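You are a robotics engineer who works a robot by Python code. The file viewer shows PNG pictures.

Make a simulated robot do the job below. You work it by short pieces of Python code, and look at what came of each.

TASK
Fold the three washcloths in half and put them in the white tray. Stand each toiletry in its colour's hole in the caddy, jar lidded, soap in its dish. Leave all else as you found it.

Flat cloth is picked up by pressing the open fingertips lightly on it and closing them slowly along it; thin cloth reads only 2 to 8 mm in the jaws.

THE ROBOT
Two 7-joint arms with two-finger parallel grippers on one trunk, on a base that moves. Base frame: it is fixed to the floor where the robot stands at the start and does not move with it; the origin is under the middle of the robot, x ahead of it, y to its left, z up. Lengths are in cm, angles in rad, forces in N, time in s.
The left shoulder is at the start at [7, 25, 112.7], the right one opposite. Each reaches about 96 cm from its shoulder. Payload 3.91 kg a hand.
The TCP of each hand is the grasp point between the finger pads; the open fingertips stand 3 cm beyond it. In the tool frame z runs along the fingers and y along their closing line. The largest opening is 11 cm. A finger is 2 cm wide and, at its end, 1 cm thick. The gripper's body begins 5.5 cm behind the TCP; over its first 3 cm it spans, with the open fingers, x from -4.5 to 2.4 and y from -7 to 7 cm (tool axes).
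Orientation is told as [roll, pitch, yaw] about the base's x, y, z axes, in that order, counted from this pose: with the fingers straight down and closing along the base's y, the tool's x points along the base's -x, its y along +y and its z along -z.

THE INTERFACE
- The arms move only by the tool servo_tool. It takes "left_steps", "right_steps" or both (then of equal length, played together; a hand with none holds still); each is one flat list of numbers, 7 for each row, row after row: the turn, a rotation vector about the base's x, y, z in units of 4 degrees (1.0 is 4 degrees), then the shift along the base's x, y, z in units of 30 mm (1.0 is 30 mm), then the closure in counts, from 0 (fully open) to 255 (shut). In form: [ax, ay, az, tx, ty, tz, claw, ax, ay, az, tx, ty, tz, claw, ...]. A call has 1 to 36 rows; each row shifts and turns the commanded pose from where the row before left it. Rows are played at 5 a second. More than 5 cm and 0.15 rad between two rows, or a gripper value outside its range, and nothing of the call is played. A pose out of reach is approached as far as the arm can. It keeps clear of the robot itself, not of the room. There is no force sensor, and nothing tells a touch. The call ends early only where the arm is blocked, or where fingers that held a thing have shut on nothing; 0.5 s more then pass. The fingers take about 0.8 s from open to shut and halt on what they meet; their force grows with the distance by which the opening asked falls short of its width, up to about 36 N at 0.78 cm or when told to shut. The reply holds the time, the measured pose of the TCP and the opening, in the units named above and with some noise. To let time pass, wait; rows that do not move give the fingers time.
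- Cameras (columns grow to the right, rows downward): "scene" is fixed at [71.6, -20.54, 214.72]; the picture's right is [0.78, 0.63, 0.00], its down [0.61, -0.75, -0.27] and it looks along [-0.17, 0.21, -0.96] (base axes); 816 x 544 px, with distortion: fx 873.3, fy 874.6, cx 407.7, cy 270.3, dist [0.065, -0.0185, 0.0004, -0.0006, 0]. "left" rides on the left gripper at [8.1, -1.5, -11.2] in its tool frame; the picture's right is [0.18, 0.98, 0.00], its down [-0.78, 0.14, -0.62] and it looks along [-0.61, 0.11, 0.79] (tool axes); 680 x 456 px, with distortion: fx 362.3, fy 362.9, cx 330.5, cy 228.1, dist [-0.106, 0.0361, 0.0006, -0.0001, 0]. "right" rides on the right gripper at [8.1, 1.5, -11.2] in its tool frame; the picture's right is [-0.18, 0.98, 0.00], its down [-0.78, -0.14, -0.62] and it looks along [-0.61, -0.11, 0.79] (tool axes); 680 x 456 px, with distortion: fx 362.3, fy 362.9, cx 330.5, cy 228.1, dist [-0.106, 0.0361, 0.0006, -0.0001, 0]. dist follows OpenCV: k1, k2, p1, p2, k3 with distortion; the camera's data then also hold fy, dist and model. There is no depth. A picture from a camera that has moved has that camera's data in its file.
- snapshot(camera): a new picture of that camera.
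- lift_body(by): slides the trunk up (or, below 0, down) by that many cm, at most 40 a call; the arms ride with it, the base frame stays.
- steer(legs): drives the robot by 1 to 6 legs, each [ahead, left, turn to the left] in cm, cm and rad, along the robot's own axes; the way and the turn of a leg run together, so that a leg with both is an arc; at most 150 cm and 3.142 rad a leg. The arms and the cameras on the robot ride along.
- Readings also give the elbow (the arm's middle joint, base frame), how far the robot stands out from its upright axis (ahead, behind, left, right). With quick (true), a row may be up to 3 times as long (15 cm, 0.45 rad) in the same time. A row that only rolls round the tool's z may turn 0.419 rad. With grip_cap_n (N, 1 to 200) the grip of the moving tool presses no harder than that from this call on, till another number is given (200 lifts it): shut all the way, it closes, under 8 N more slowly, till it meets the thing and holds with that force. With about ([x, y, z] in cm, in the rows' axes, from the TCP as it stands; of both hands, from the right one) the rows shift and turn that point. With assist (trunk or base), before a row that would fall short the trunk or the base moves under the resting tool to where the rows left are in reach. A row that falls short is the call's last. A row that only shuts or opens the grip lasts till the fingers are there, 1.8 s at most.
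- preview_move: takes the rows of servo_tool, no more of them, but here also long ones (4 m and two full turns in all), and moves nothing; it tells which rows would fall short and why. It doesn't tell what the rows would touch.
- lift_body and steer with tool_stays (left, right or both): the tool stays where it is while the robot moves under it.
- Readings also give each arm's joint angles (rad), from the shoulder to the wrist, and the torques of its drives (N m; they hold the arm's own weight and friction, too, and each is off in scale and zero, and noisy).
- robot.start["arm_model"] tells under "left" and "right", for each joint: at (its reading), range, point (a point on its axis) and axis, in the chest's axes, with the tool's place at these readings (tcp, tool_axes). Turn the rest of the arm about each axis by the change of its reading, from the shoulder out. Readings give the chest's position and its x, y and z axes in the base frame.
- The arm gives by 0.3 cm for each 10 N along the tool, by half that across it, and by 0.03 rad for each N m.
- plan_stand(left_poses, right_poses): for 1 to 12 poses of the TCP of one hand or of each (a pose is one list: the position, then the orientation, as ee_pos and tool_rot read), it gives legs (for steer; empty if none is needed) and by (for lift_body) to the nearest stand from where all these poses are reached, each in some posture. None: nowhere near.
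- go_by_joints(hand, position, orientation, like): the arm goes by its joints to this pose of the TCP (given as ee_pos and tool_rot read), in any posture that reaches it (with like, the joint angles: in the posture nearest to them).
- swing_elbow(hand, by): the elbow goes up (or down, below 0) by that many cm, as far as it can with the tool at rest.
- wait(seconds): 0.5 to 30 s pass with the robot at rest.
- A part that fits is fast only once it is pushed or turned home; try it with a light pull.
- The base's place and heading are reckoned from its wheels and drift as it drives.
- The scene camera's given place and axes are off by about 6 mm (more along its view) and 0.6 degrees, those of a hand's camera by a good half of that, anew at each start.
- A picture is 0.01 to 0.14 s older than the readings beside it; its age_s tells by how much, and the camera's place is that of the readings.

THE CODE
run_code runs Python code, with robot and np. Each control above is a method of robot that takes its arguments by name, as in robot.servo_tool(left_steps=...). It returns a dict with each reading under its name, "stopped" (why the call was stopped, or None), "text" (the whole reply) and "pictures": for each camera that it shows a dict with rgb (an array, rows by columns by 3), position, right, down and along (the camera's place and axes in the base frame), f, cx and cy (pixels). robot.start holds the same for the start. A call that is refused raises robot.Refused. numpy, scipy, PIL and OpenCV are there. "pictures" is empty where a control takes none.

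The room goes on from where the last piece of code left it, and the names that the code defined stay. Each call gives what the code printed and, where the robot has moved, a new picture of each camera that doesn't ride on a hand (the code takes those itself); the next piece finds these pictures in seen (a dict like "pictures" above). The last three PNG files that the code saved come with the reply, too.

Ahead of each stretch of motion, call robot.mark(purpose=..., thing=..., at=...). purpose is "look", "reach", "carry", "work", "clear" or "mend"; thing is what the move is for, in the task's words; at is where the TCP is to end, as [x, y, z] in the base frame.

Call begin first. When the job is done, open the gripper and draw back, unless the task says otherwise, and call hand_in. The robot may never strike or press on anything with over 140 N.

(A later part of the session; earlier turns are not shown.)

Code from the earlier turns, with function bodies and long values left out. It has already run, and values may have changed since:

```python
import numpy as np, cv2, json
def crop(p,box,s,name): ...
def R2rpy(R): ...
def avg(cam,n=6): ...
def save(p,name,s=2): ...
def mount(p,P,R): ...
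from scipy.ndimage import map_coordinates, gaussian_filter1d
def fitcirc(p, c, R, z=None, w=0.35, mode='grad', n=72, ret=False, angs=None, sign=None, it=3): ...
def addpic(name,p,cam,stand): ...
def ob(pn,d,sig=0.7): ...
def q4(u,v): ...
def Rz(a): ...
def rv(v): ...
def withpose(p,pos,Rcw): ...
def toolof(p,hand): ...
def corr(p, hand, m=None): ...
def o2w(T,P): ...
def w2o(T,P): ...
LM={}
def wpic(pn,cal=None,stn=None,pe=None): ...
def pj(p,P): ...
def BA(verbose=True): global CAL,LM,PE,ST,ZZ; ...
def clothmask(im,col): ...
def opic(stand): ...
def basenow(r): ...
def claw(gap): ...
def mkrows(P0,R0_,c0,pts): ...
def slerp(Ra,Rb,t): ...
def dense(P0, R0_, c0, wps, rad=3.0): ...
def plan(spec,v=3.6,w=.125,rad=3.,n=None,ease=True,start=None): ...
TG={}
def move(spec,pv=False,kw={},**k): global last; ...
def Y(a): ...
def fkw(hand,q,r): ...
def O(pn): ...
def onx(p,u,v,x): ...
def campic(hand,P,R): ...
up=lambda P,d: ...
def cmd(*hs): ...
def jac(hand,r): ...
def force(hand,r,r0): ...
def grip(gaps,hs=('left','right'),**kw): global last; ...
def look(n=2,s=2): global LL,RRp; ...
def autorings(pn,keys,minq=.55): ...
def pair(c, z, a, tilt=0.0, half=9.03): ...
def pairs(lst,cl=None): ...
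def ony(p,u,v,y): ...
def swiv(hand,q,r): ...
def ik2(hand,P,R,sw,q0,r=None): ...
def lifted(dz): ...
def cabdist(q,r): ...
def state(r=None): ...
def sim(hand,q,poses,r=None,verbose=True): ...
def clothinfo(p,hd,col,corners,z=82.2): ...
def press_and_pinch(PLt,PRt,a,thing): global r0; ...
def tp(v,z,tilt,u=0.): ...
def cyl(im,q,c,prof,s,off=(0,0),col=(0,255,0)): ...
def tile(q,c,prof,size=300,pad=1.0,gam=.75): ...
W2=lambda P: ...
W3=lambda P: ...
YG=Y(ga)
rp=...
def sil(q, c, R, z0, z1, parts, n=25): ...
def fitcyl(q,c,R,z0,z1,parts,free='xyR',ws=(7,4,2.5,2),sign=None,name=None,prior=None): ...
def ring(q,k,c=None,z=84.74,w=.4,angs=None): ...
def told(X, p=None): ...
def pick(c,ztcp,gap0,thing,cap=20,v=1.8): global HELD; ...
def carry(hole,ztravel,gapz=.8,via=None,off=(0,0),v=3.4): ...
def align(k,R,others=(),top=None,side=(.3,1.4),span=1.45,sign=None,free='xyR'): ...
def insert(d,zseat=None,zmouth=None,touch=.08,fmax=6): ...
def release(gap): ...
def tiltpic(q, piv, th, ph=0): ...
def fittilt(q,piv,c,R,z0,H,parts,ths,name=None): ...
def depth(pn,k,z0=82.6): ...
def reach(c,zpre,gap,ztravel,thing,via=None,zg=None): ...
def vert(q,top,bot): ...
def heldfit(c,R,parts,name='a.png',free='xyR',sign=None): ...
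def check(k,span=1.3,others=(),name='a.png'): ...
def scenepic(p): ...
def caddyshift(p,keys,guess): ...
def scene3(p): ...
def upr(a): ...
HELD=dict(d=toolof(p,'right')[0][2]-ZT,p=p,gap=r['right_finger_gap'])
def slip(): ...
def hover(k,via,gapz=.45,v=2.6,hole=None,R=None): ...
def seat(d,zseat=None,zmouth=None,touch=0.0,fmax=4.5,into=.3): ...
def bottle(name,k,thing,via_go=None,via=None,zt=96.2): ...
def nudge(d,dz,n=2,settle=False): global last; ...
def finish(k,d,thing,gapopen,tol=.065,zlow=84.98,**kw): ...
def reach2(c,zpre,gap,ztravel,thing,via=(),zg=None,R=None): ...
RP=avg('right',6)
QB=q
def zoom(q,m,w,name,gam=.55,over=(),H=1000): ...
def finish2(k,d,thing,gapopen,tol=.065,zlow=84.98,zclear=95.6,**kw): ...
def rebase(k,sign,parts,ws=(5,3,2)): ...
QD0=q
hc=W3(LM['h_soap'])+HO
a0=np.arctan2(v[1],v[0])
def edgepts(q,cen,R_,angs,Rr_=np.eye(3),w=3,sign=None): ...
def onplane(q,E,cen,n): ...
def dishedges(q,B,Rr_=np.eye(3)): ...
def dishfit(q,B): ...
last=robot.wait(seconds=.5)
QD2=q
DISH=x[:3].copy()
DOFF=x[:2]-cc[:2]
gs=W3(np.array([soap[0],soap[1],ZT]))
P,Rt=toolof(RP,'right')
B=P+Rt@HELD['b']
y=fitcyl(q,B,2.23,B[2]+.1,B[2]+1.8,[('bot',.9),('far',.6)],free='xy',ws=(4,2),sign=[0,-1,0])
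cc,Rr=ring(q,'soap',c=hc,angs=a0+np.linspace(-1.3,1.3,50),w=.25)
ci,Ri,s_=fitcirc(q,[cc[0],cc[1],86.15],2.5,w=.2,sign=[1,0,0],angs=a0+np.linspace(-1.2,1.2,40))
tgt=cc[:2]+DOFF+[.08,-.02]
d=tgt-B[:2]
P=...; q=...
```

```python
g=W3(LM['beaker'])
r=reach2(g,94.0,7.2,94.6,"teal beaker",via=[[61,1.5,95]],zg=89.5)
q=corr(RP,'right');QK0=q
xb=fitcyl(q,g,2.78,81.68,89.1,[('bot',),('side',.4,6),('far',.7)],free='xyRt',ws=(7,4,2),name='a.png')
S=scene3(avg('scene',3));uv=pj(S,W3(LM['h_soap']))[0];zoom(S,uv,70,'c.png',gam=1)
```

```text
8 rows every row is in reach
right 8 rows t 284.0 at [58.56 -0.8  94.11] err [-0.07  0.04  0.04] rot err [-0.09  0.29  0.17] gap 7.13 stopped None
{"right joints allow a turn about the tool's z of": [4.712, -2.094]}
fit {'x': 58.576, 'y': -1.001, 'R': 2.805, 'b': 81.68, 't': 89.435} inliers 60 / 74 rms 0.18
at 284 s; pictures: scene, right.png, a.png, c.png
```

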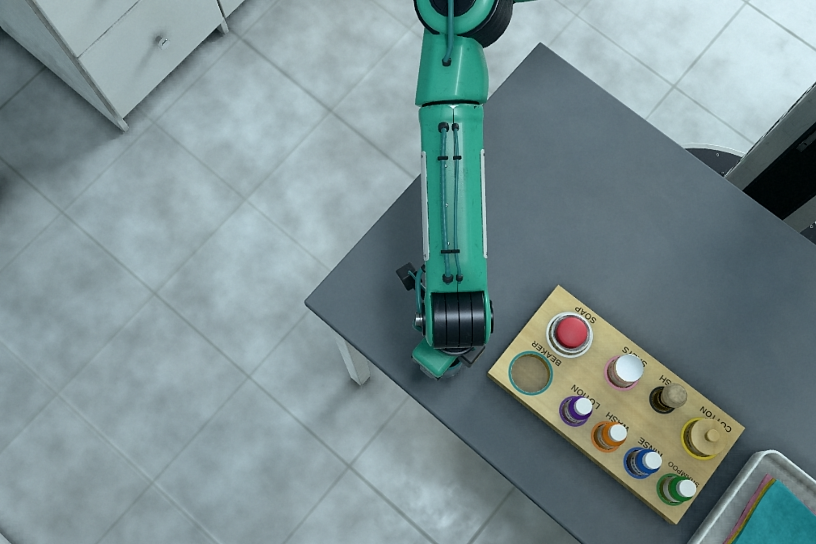

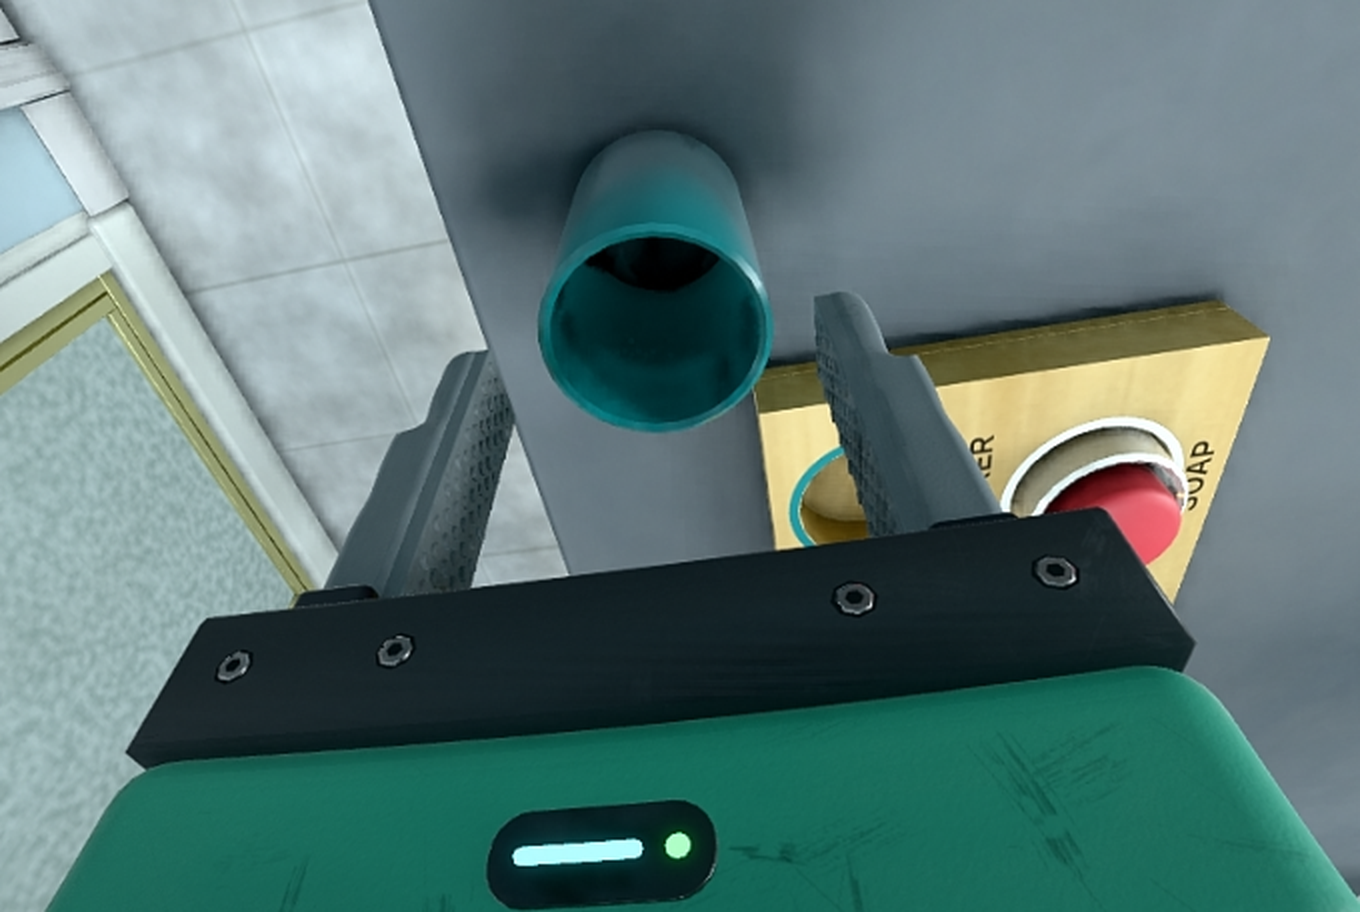

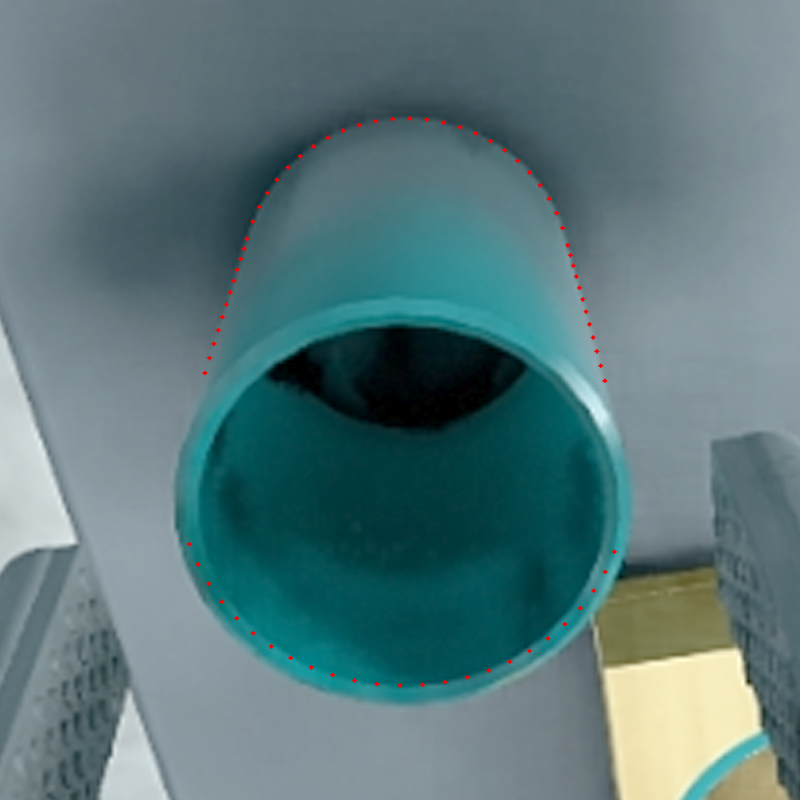

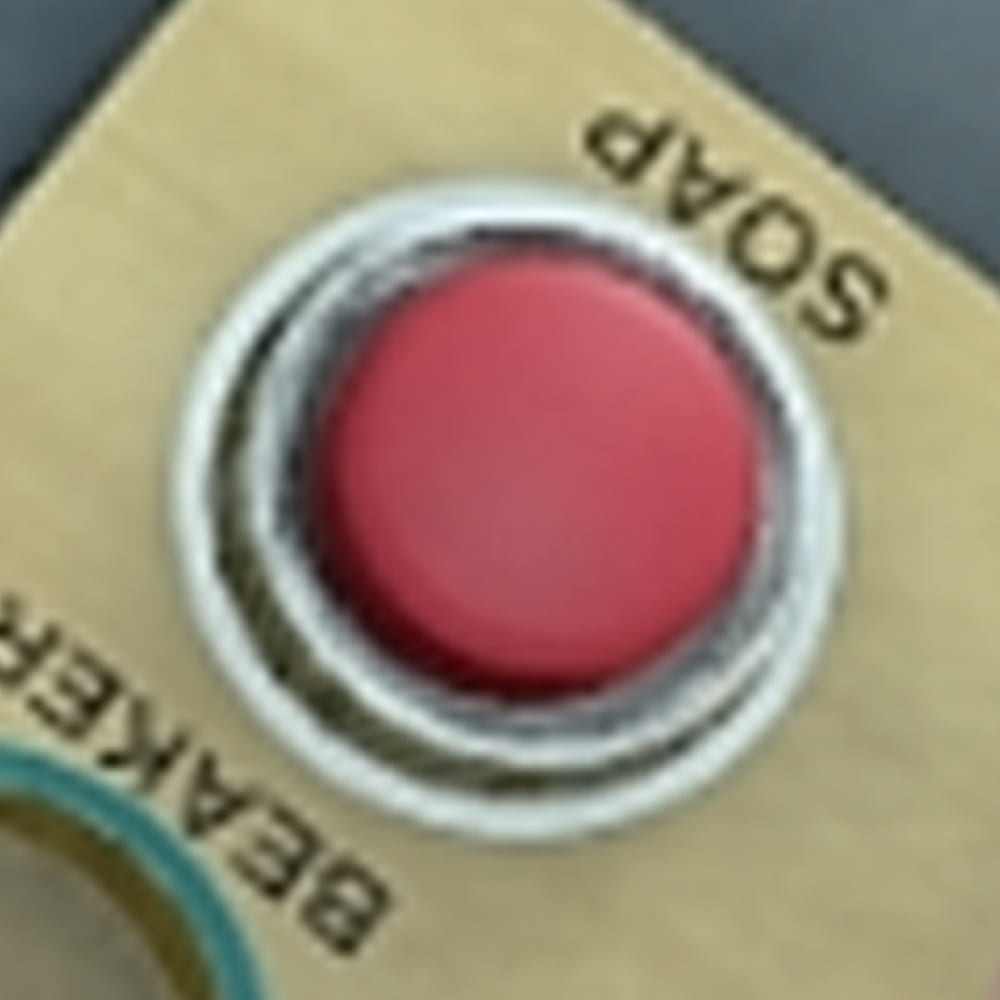

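```python
def edge_line(q,A,Bp,z,w=.5,n=30):
    A=np.array(A[:2]);Bp=np.array(Bp[:2]);t=(Bp-A)/np.linalg.norm(Bp-A);nn=np.array([-t[1],t[0]]);lab=cv2.cvtColor(q['rgb'].astype('f4')/255,cv2.COLOR_RGB2LAB).astype(float)
    s=np.linspace(-w,w,81);out=[]
    for a in np.linspace(0,1,n):
        X=A+a*(Bp-A)+s[:,None]*nn;uv=pj(q,np.c_[X,np.full(81,z)])
        if uv.min()<3 or uv[:,0].max()>676 or uv[:,1].max()>452: continue
        pr=np.stack([map_coordinates(lab[...,j],[uv[:,1],uv[:,0]],order=1) for j in range(3)],-1);g=np.linalg.norm(gaussian_filter1d(pr,3,axis=0,order=1),axis=1);out.append(s[g.argmax()])
    return np.median(out),np.std(out),len(out)
c1,c2,c3,c4=[W3(LM['h_c%d'%i]) for i in (1,2,3,4)];ux=(c3-c4)/np.linalg.norm(c3-c4)
for nm,qq in (('beaker pose',QK0),('soap-hole pose',QD2)):
    a=edge_line(qq,c4+.5*ux,c4+5*ux,84.74);b=edge_line(qq,c1+.5*ux,c1+5*ux,84.74);W=np.linalg.norm(c1-c4);hgt=qq['position'][2]-84.74
    print(nm,a,b,'width ratio',(W+b[0]-a[0])/W,'told z of caddy top',qq['position'][2]-hgt*W/(W+b[0]-a[0]))
r=pick((xb['x'],xb['y']),89.6,7.2,'teal beaker',cap=200,v=2.2)
q=corr(RP,'right');P,Rt=toolof(RP,'right')
y=fitcyl(q,(xb['x'],xb['y']),2.8,81.68,89.7,[('bot',),('side',.4,4)],free='xyR',ws=(5,3,2),name='b.png');print(P)
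```

```text
beaker pose (np.float64(-0.024999999999999967), np.float64(0.01006920497799548), 30) (np.float64(-0.09999999999999998), np.float64(0.010992421631894109), 30) width ratio 0.9957297355853508 told z of caddy top 84.65209492372098
soap-hole pose (np.float64(0.17500000000000004), np.float64(0.009326262202333045), 30) (np.float64(0.03749999999999998), np.float64(0.008498365855987972), 30) width ratio 0.9921711819064768 told z of caddy top 84.62272428478951
right 4 rows t 285.1 at [58.61 -0.91 89.66] err [ 0.03 -0.04 -0.01] rot err [0.   0.   0.11] gap 7.13 stopped None
{"right joints allow a turn about the tool's z of": [4.014, -2.094]}
right t 286.1 at [58.63, -0.84, 89.67] gap 5.5 stopped None
held 7.701108850590671 tcp [58.63 -0.98 89.6 ]
fit {'x': 58.686, 'y': -1.008, 'R': 2.803, 'b': 81.68, 't': 89.7} inliers 48 / 49 rms 0.02
[58.63 -0.98 89.6 ]
at 286 s; pictures: scene, right.png, b.png
```

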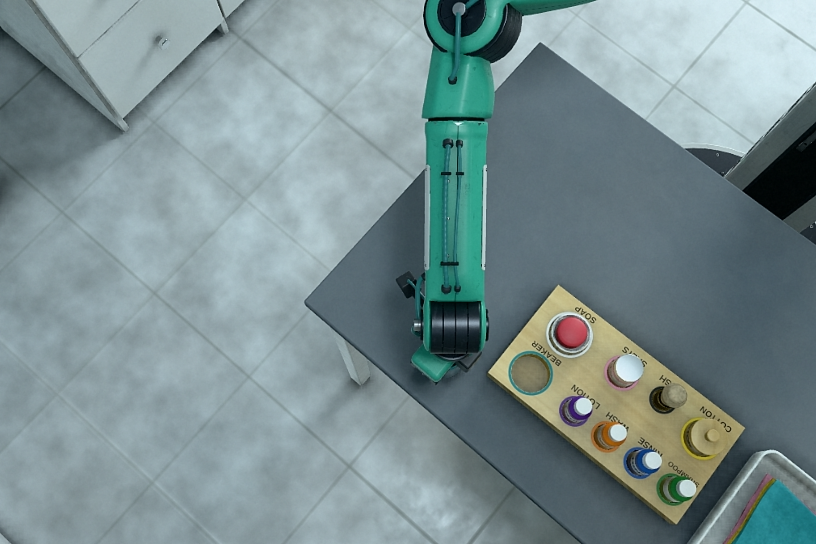

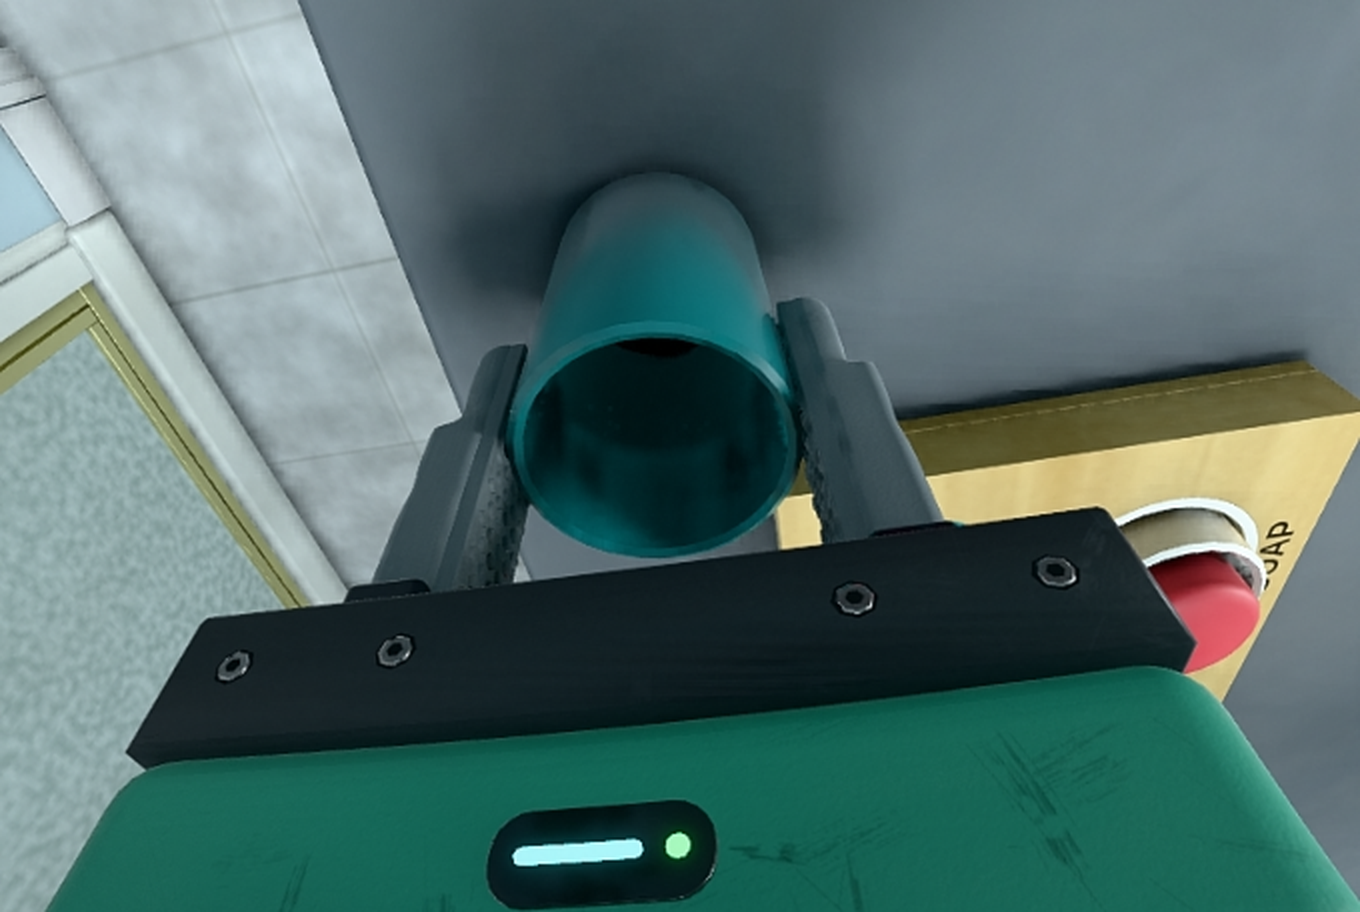

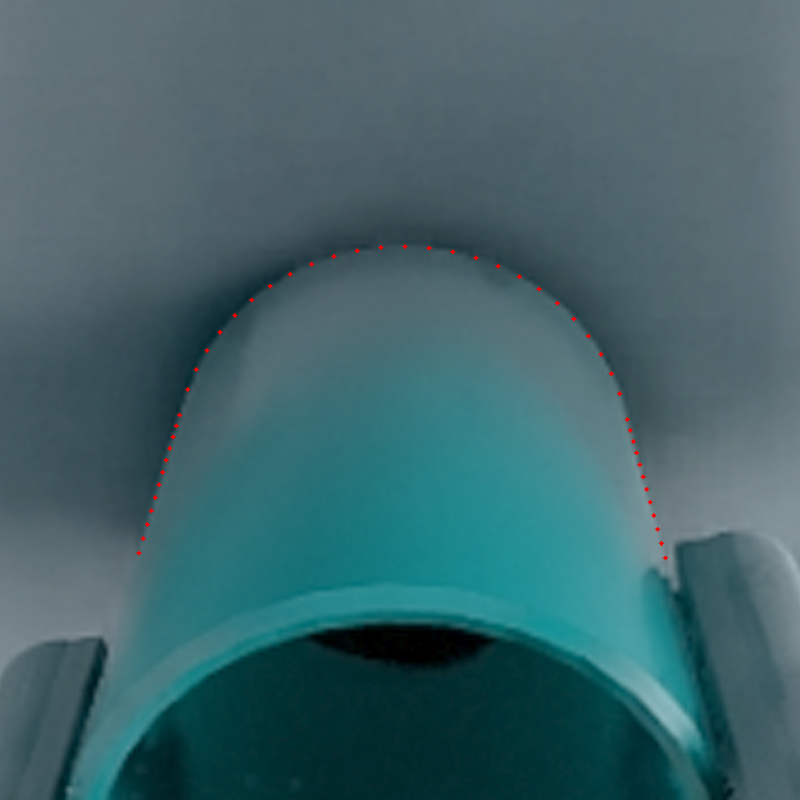

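```python
y=fitcyl(q,(y['x'],y['y']),2.8,81.72,89.7,[('bot',),('side',.4,4)],free='xyR',ws=(3,2))
HELD['b']=Rt.T@(np.array([y['x'],y['y'],81.72])-P);HELD['R']=y['R']
HO=np.array([-.03,.06,0]);hole=W3(LM['h_beaker'])+HO;robot.mark(purpose='carry',thing='teal beaker',at=[float(hole[0]),float(hole[1]),90.5])
P0=TG['right'][0];r=hover('beaker',[[P0[0],P0[1],96.0]],gapz=.45,v=2.5)
d=check('beaker');ring(corr(RP,'right'),'soap',angs=np.linspace(2.2,4.2,30))
```

```text
fit {'x': 58.667, 'y': -1.003, 'R': 2.796, 'b': 81.72, 't': 89.7} inliers 48 / 49 rms 0.06
11 rows every row is in reach
right 11 rows t 288.7 at [70.45  4.73 93.13] err [ 0.07 -0.09 -0.01] rot err [ 0.11 -0.01  0.11] gap 5.5 stopped None
{"right joints allow a turn about the tool's z of": [4.363, -2.443]}
ring beaker [70.41  4.69 84.74] moved [0.01 0.01] R 3.337 ratio 1.003 inl 1.0
bottom [70.45  4.62 85.18] -> shift [-0.05  0.06] with known radius [-0.04  0.06]
ring soap [71.88 12.96 84.74] moved [-0.02  0.01] R 3.52 ratio 1.0004 inl 1.0
at 289 s; pictures: scene, right.png, a.png
```

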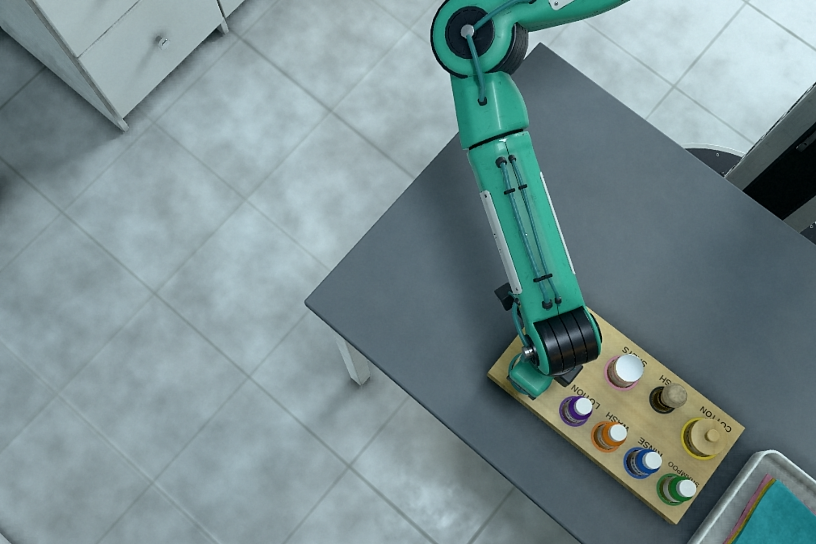

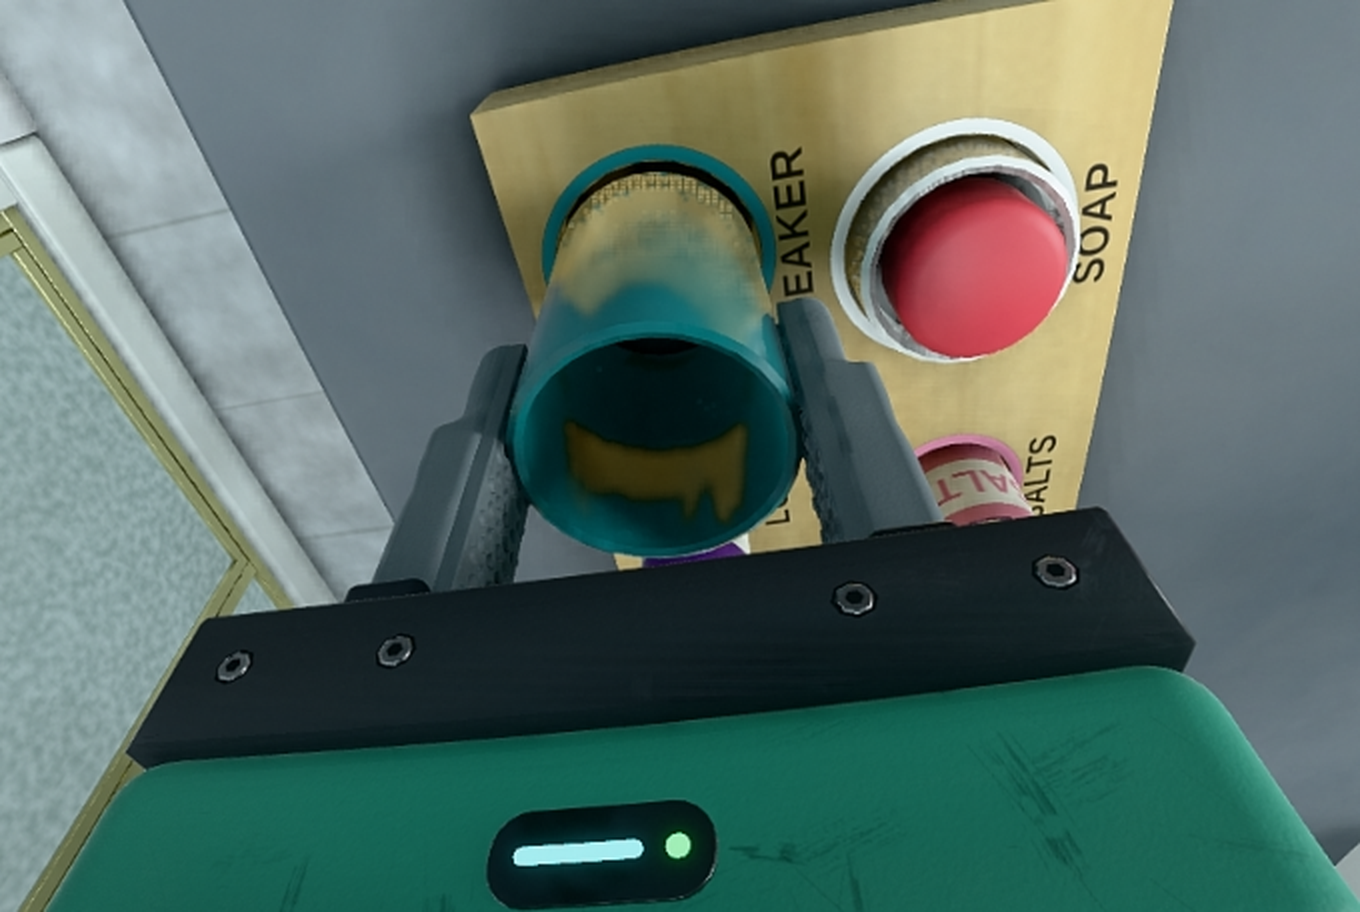

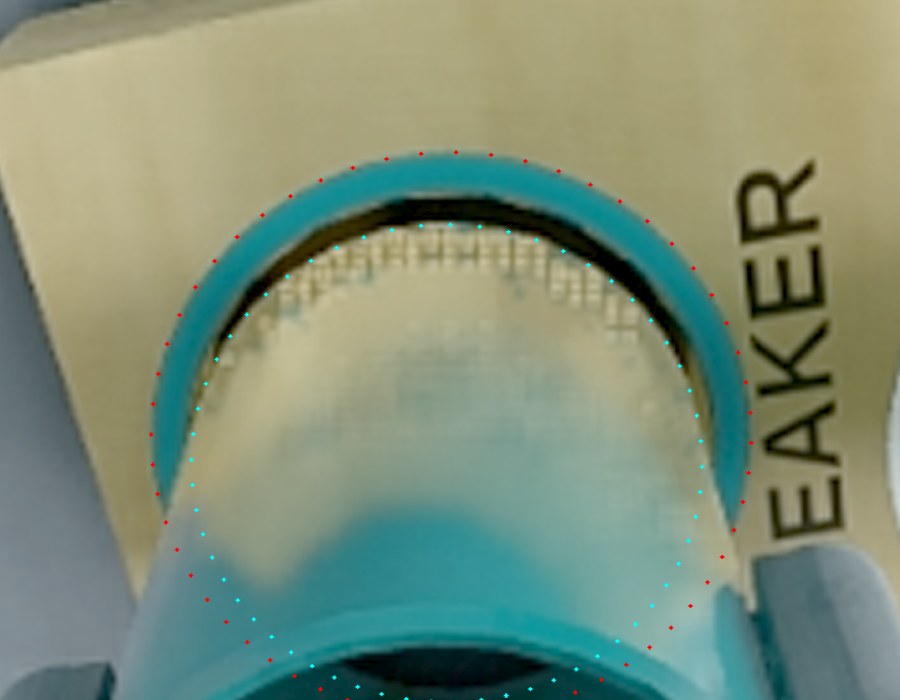

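```python
finish2('beaker',d*.9+[.015,0],'teal beaker',6.7,tol=.065,zlow=84.98,zclear=98,zseat=82.6)
```

```text
nudge t 289.8 at [70.43, 4.88, 92.94] err [ 0.1 -0.  -0. ] gap 5.5 None
ring beaker [70.42  4.66 84.74] moved [ 0.02 -0.01] R 3.35 ratio 1.0068 inl 1.0
bottom [70.45  4.75 85.  ] -> shift [-0.04 -0.09] with known radius [-0.04 -0.09]
nudge t 290.8 at [70.37, 4.72, 92.94] err [ 0.1  -0.07  0.02] gap 5.5 None
ring beaker [70.43  4.65 84.74] moved [ 0.03 -0.02] R 3.349 ratio 1.0064 inl 1.0
bottom [70.4   4.57 84.99] -> shift [0.03 0.08] with known radius [0.03 0.08]
still off
at 291 s; pictures: scene, right.png, a.png
```

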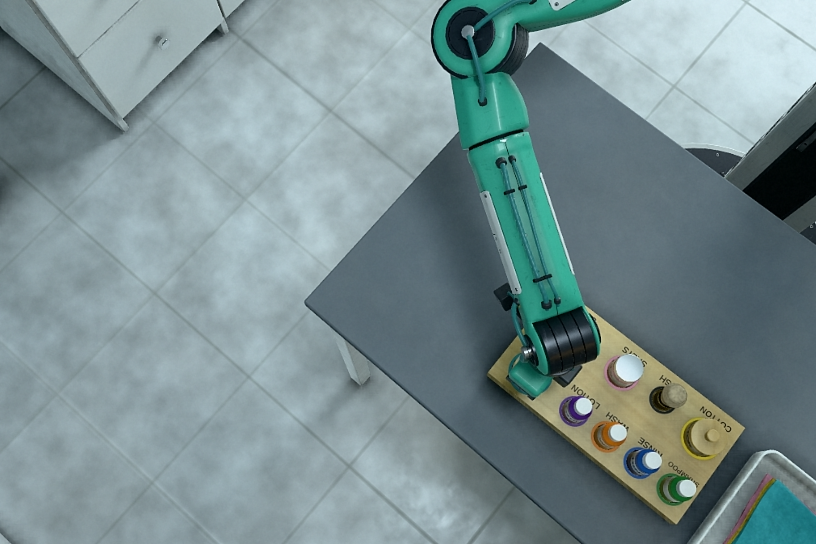

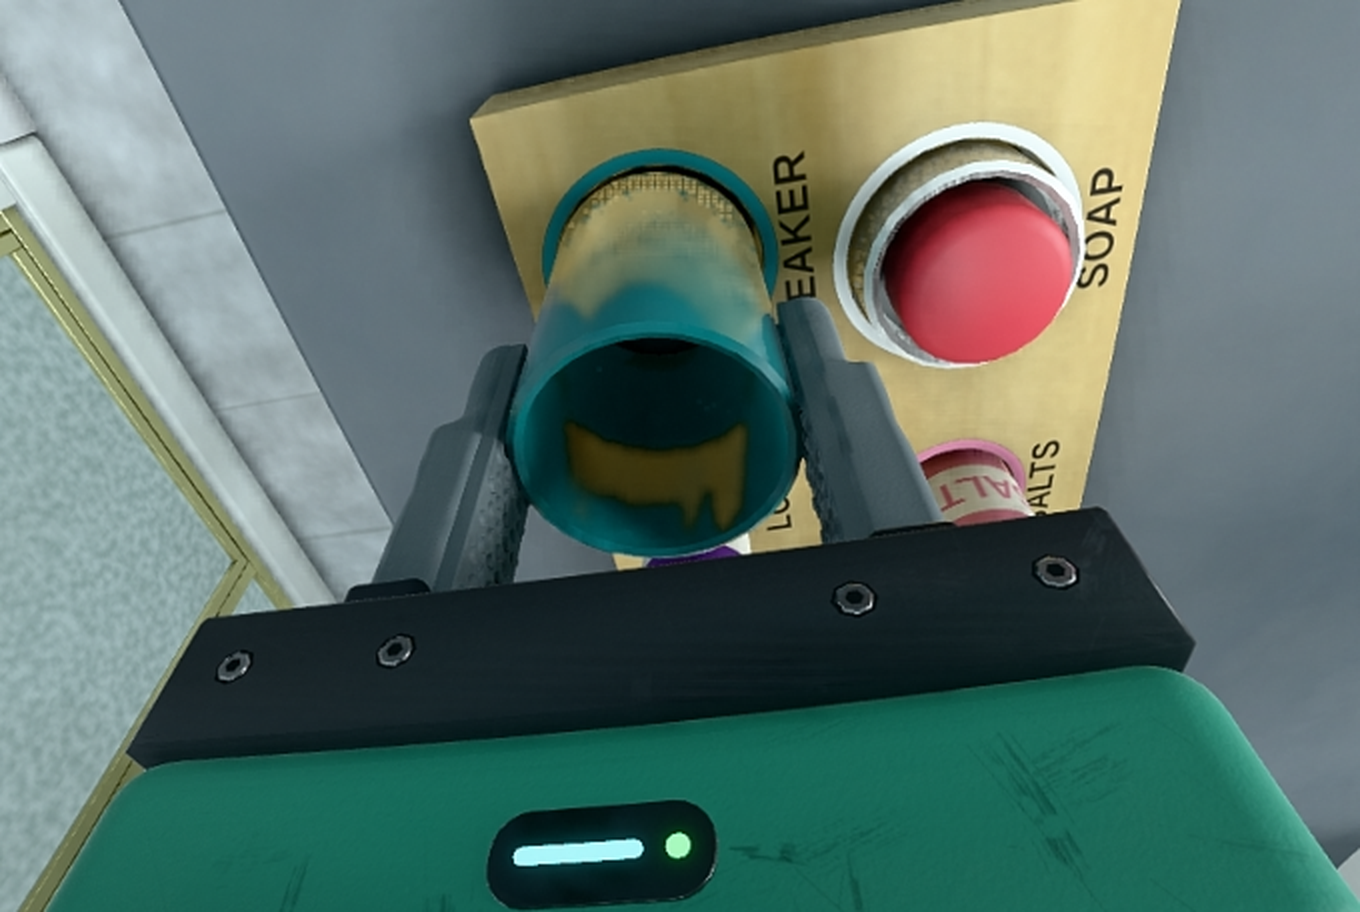

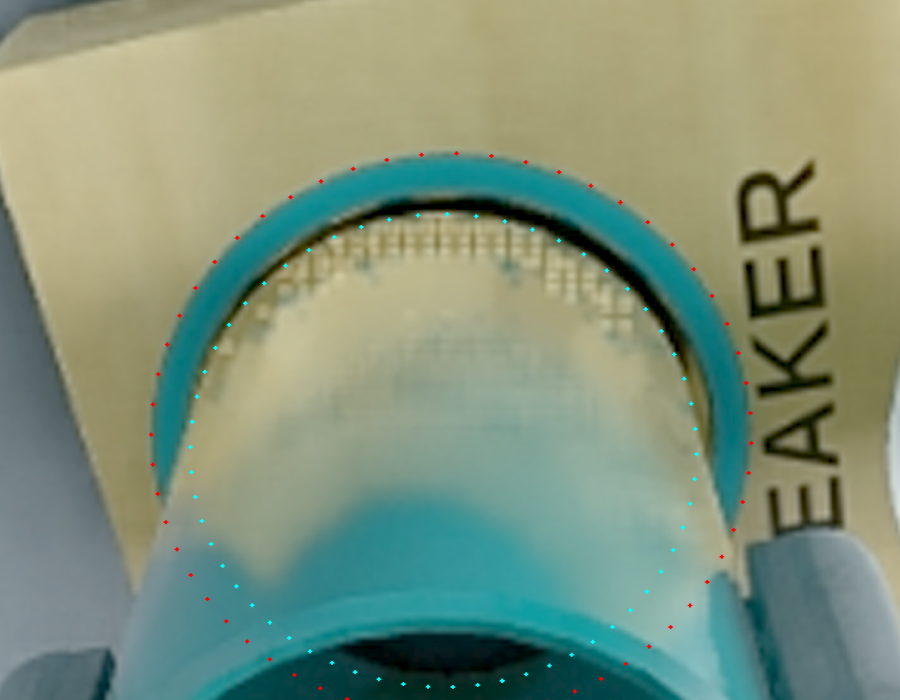

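```python
ok=seat([.03,.04],zseat=82.6)
if ok:
    P=TG['right'][0];robot.mark(purpose='clear',thing='teal beaker',at=[float(P[0]),float(P[1]),98]);release(6.7)
rp(2);print(ok)
```

```text
nudge t 291.5 at [70.45, 4.82, 92.4] err [ 0.15 -0.01  0.03] gap 5.5 None
mouth force [0.1  0.17 0.16] held back 0.01
right 4 rows t 292.6 at [70.43  4.79 90.65] err [ 0.13 -0.04  0.12] rot err [ 0.11 -0.01  0.17] gap 5.5 stopped None
{"right joints allow a turn about the tool's z of": [4.363, -2.443]}
seat force [-0.62  1.28  2.18] held back 0.1
right t 293.2 at [70.44, 4.81, 90.53] gap 6.69 stopped None
True
at 293 s; pictures: scene, right.png
```

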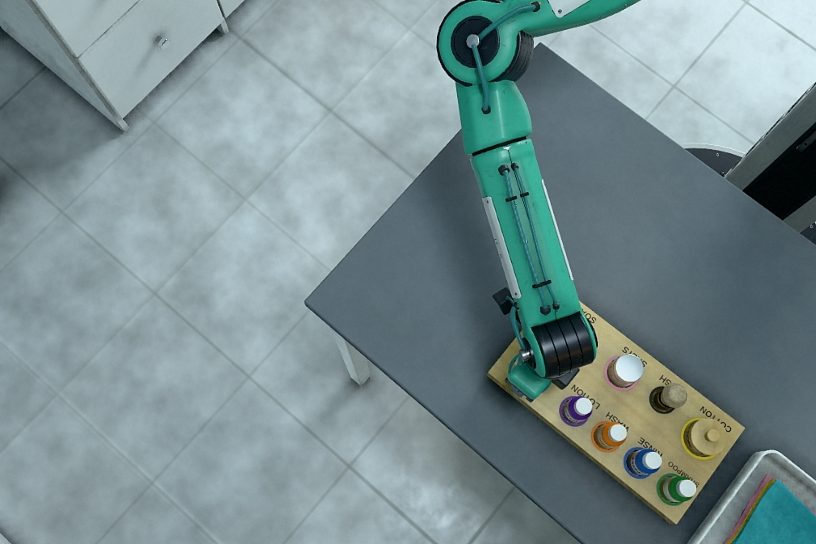

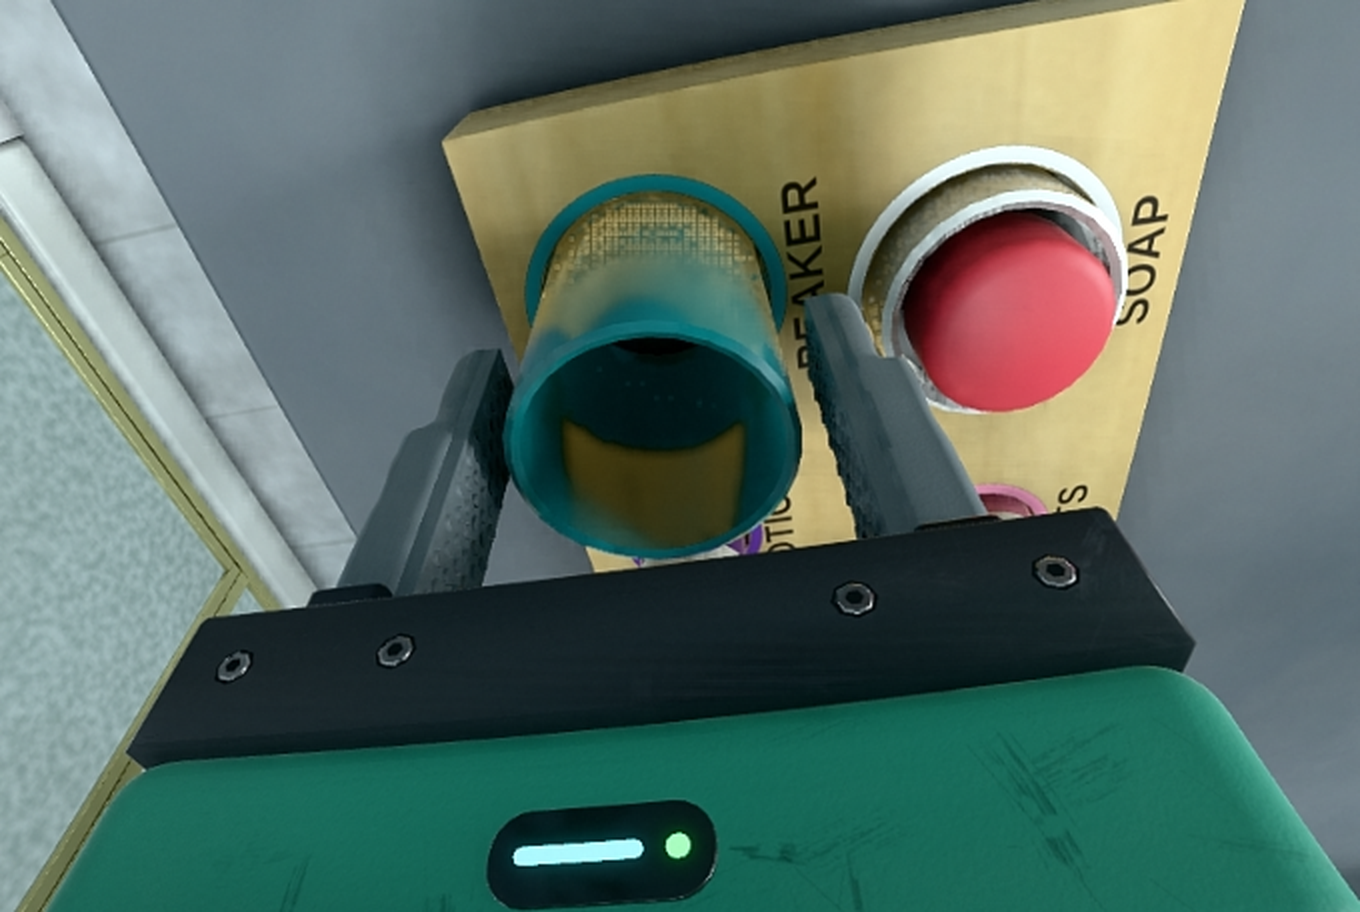

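```python
P0=TG['right'][0];w=[([P0[0],P0[1],98.5],YG,None),([62,27,102],YG,0)]
r=move({'right':w},pv=True,v=[2.5,4],rad=3,start=cmd('right'))
if 'every row' in r['text']:
    robot.mark(purpose='clear',thing='teal beaker',at=[62,27,102])
    r=move({'right':w},v=[2.5,4],rad=3,start=cmd('right'))
rp(2);S0=avg('scene',4);crop(S0,(470,265,816,544),3.6,'a.png');L=avg('left',2);save(L,'left.png');state();print(r['left_ee_pos'],r['left_finger_gap'])
```

```text
11 rows every row is in reach
right 11 rows t 295.9 at [ 62.07  27.   102.06] err [0.07 0.   0.06] rot err [-0.31 -0.26  0.17] gap 10.79 stopped None
{"right joints allow a turn about the tool's z of": [3.84, -2.967]}
qL [-0.25  0.29  0.26  2.25  0.39 -1.89 -1.56] elbow [125.58, 56.81, 103.1] swivel -65 cab 29.3 | qR [ 1.03  1.02 -1.64  2.32  0.99 -1.39 -0.24] [28.2, 40.22, 128.81] chest [88.62, 59.94, 140.52] [88.81, 60.5, -1.678]
[122.82, 19.99, 99.46] 6.97
at 296 s; pictures: scene, right.png, a.png, left.png
```

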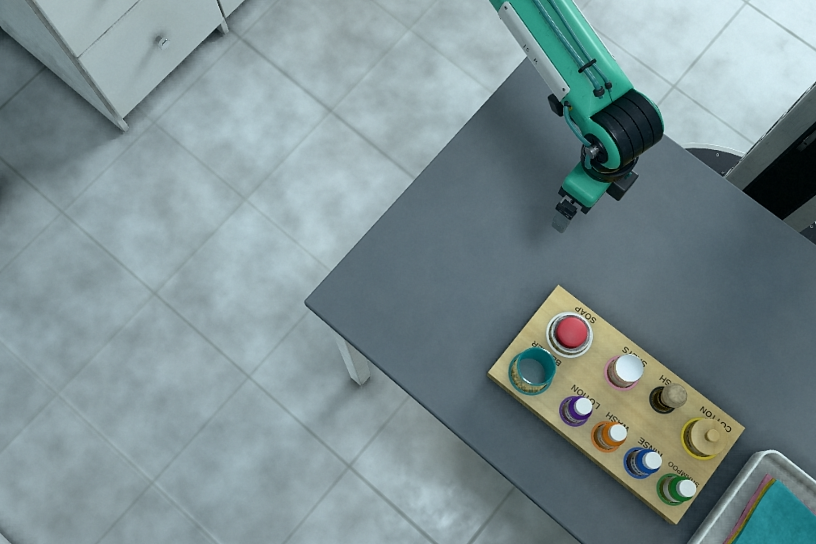

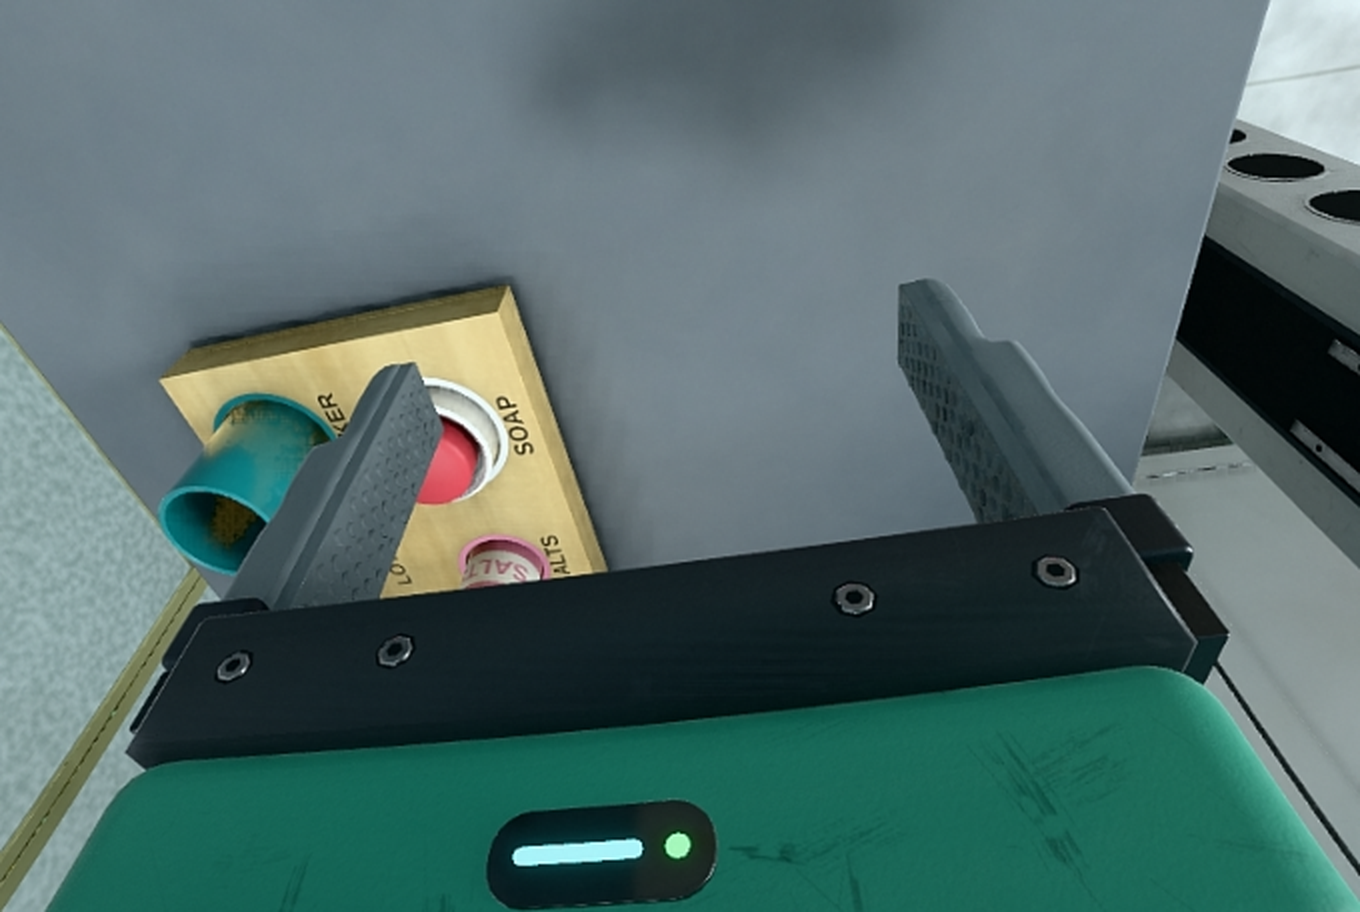

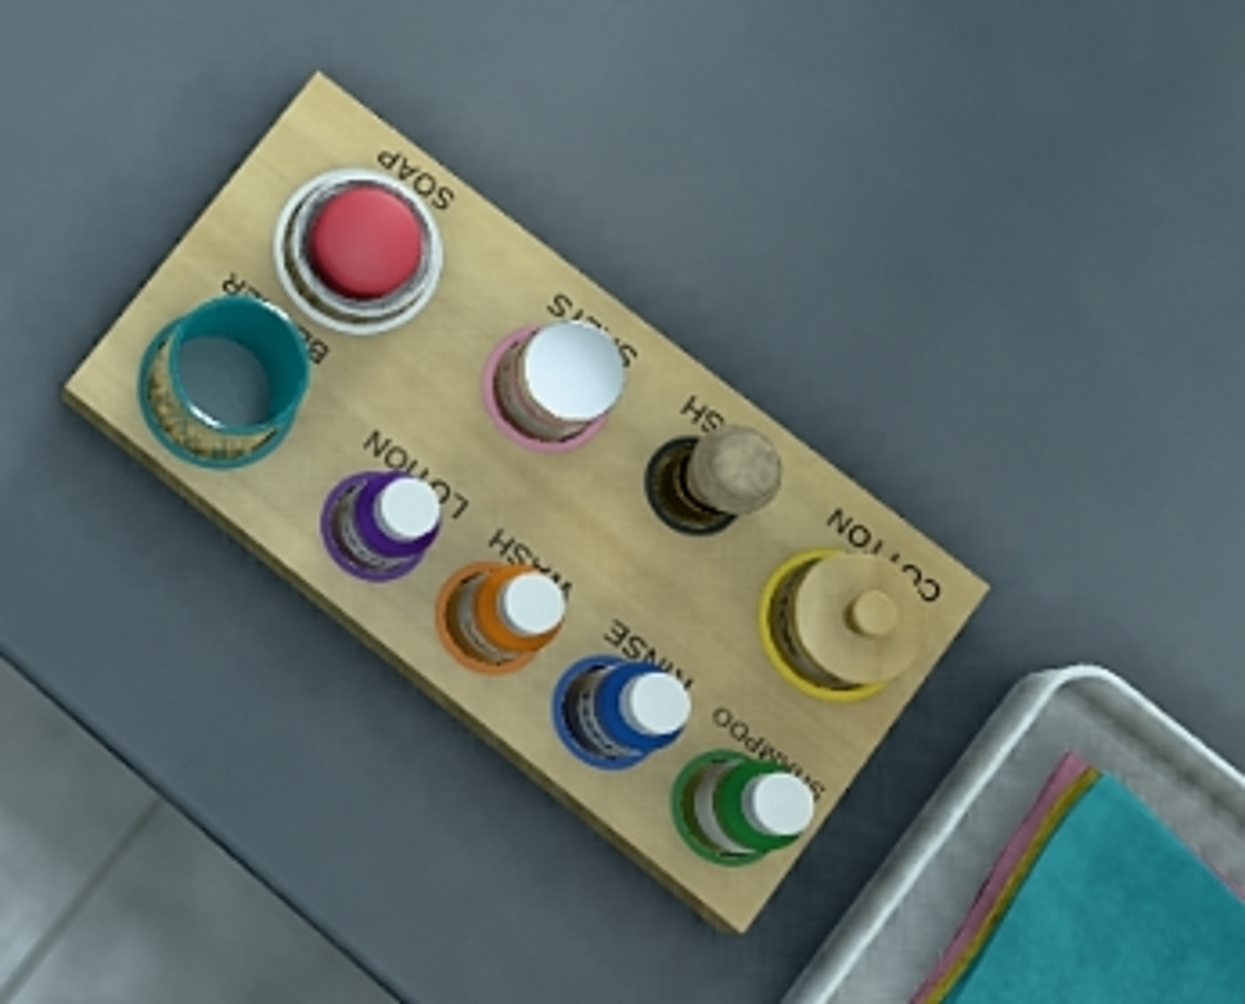

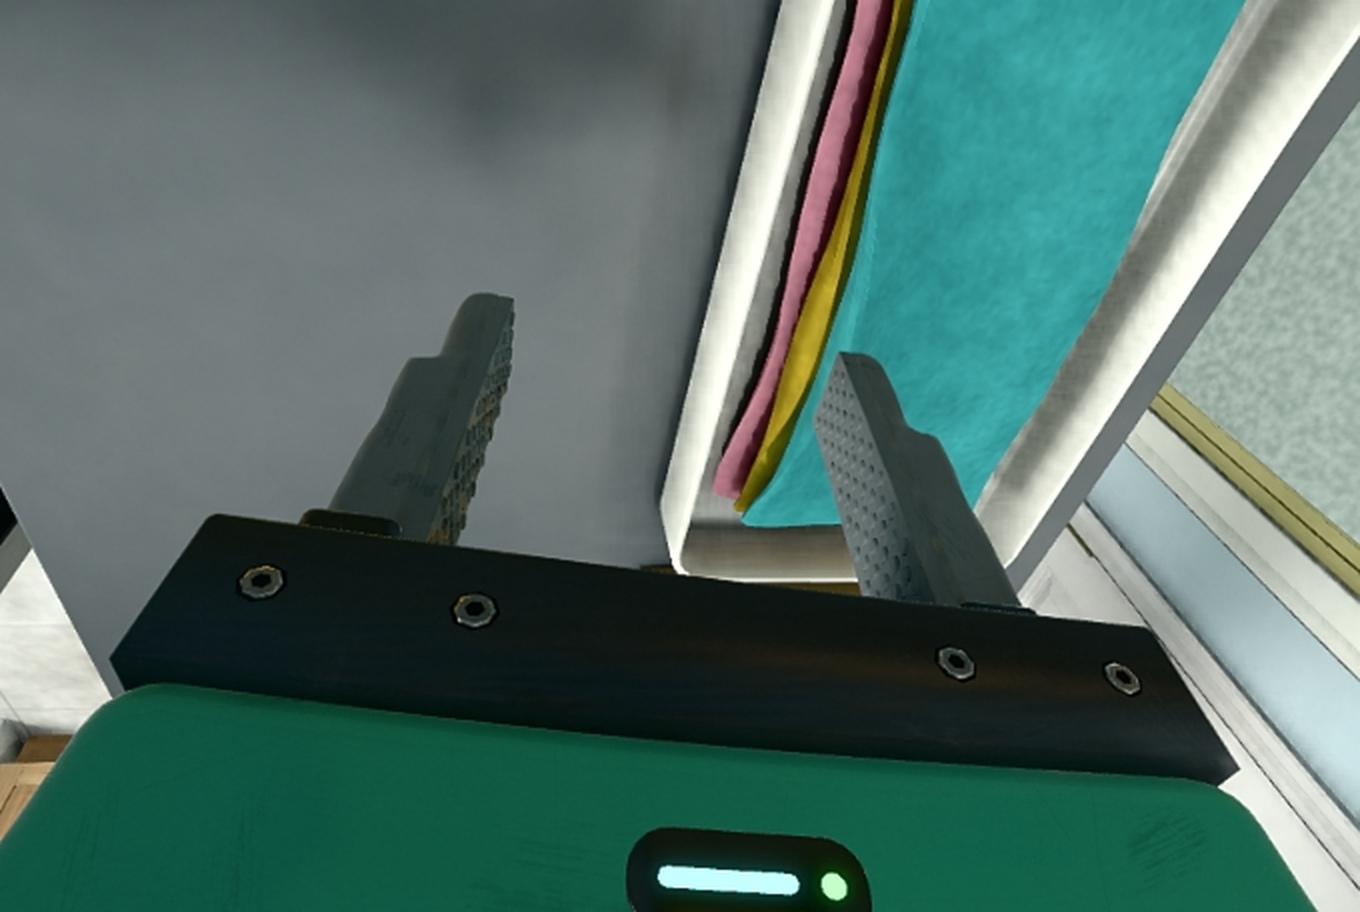

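Request:
hand_in()

```text
Handed in.
```

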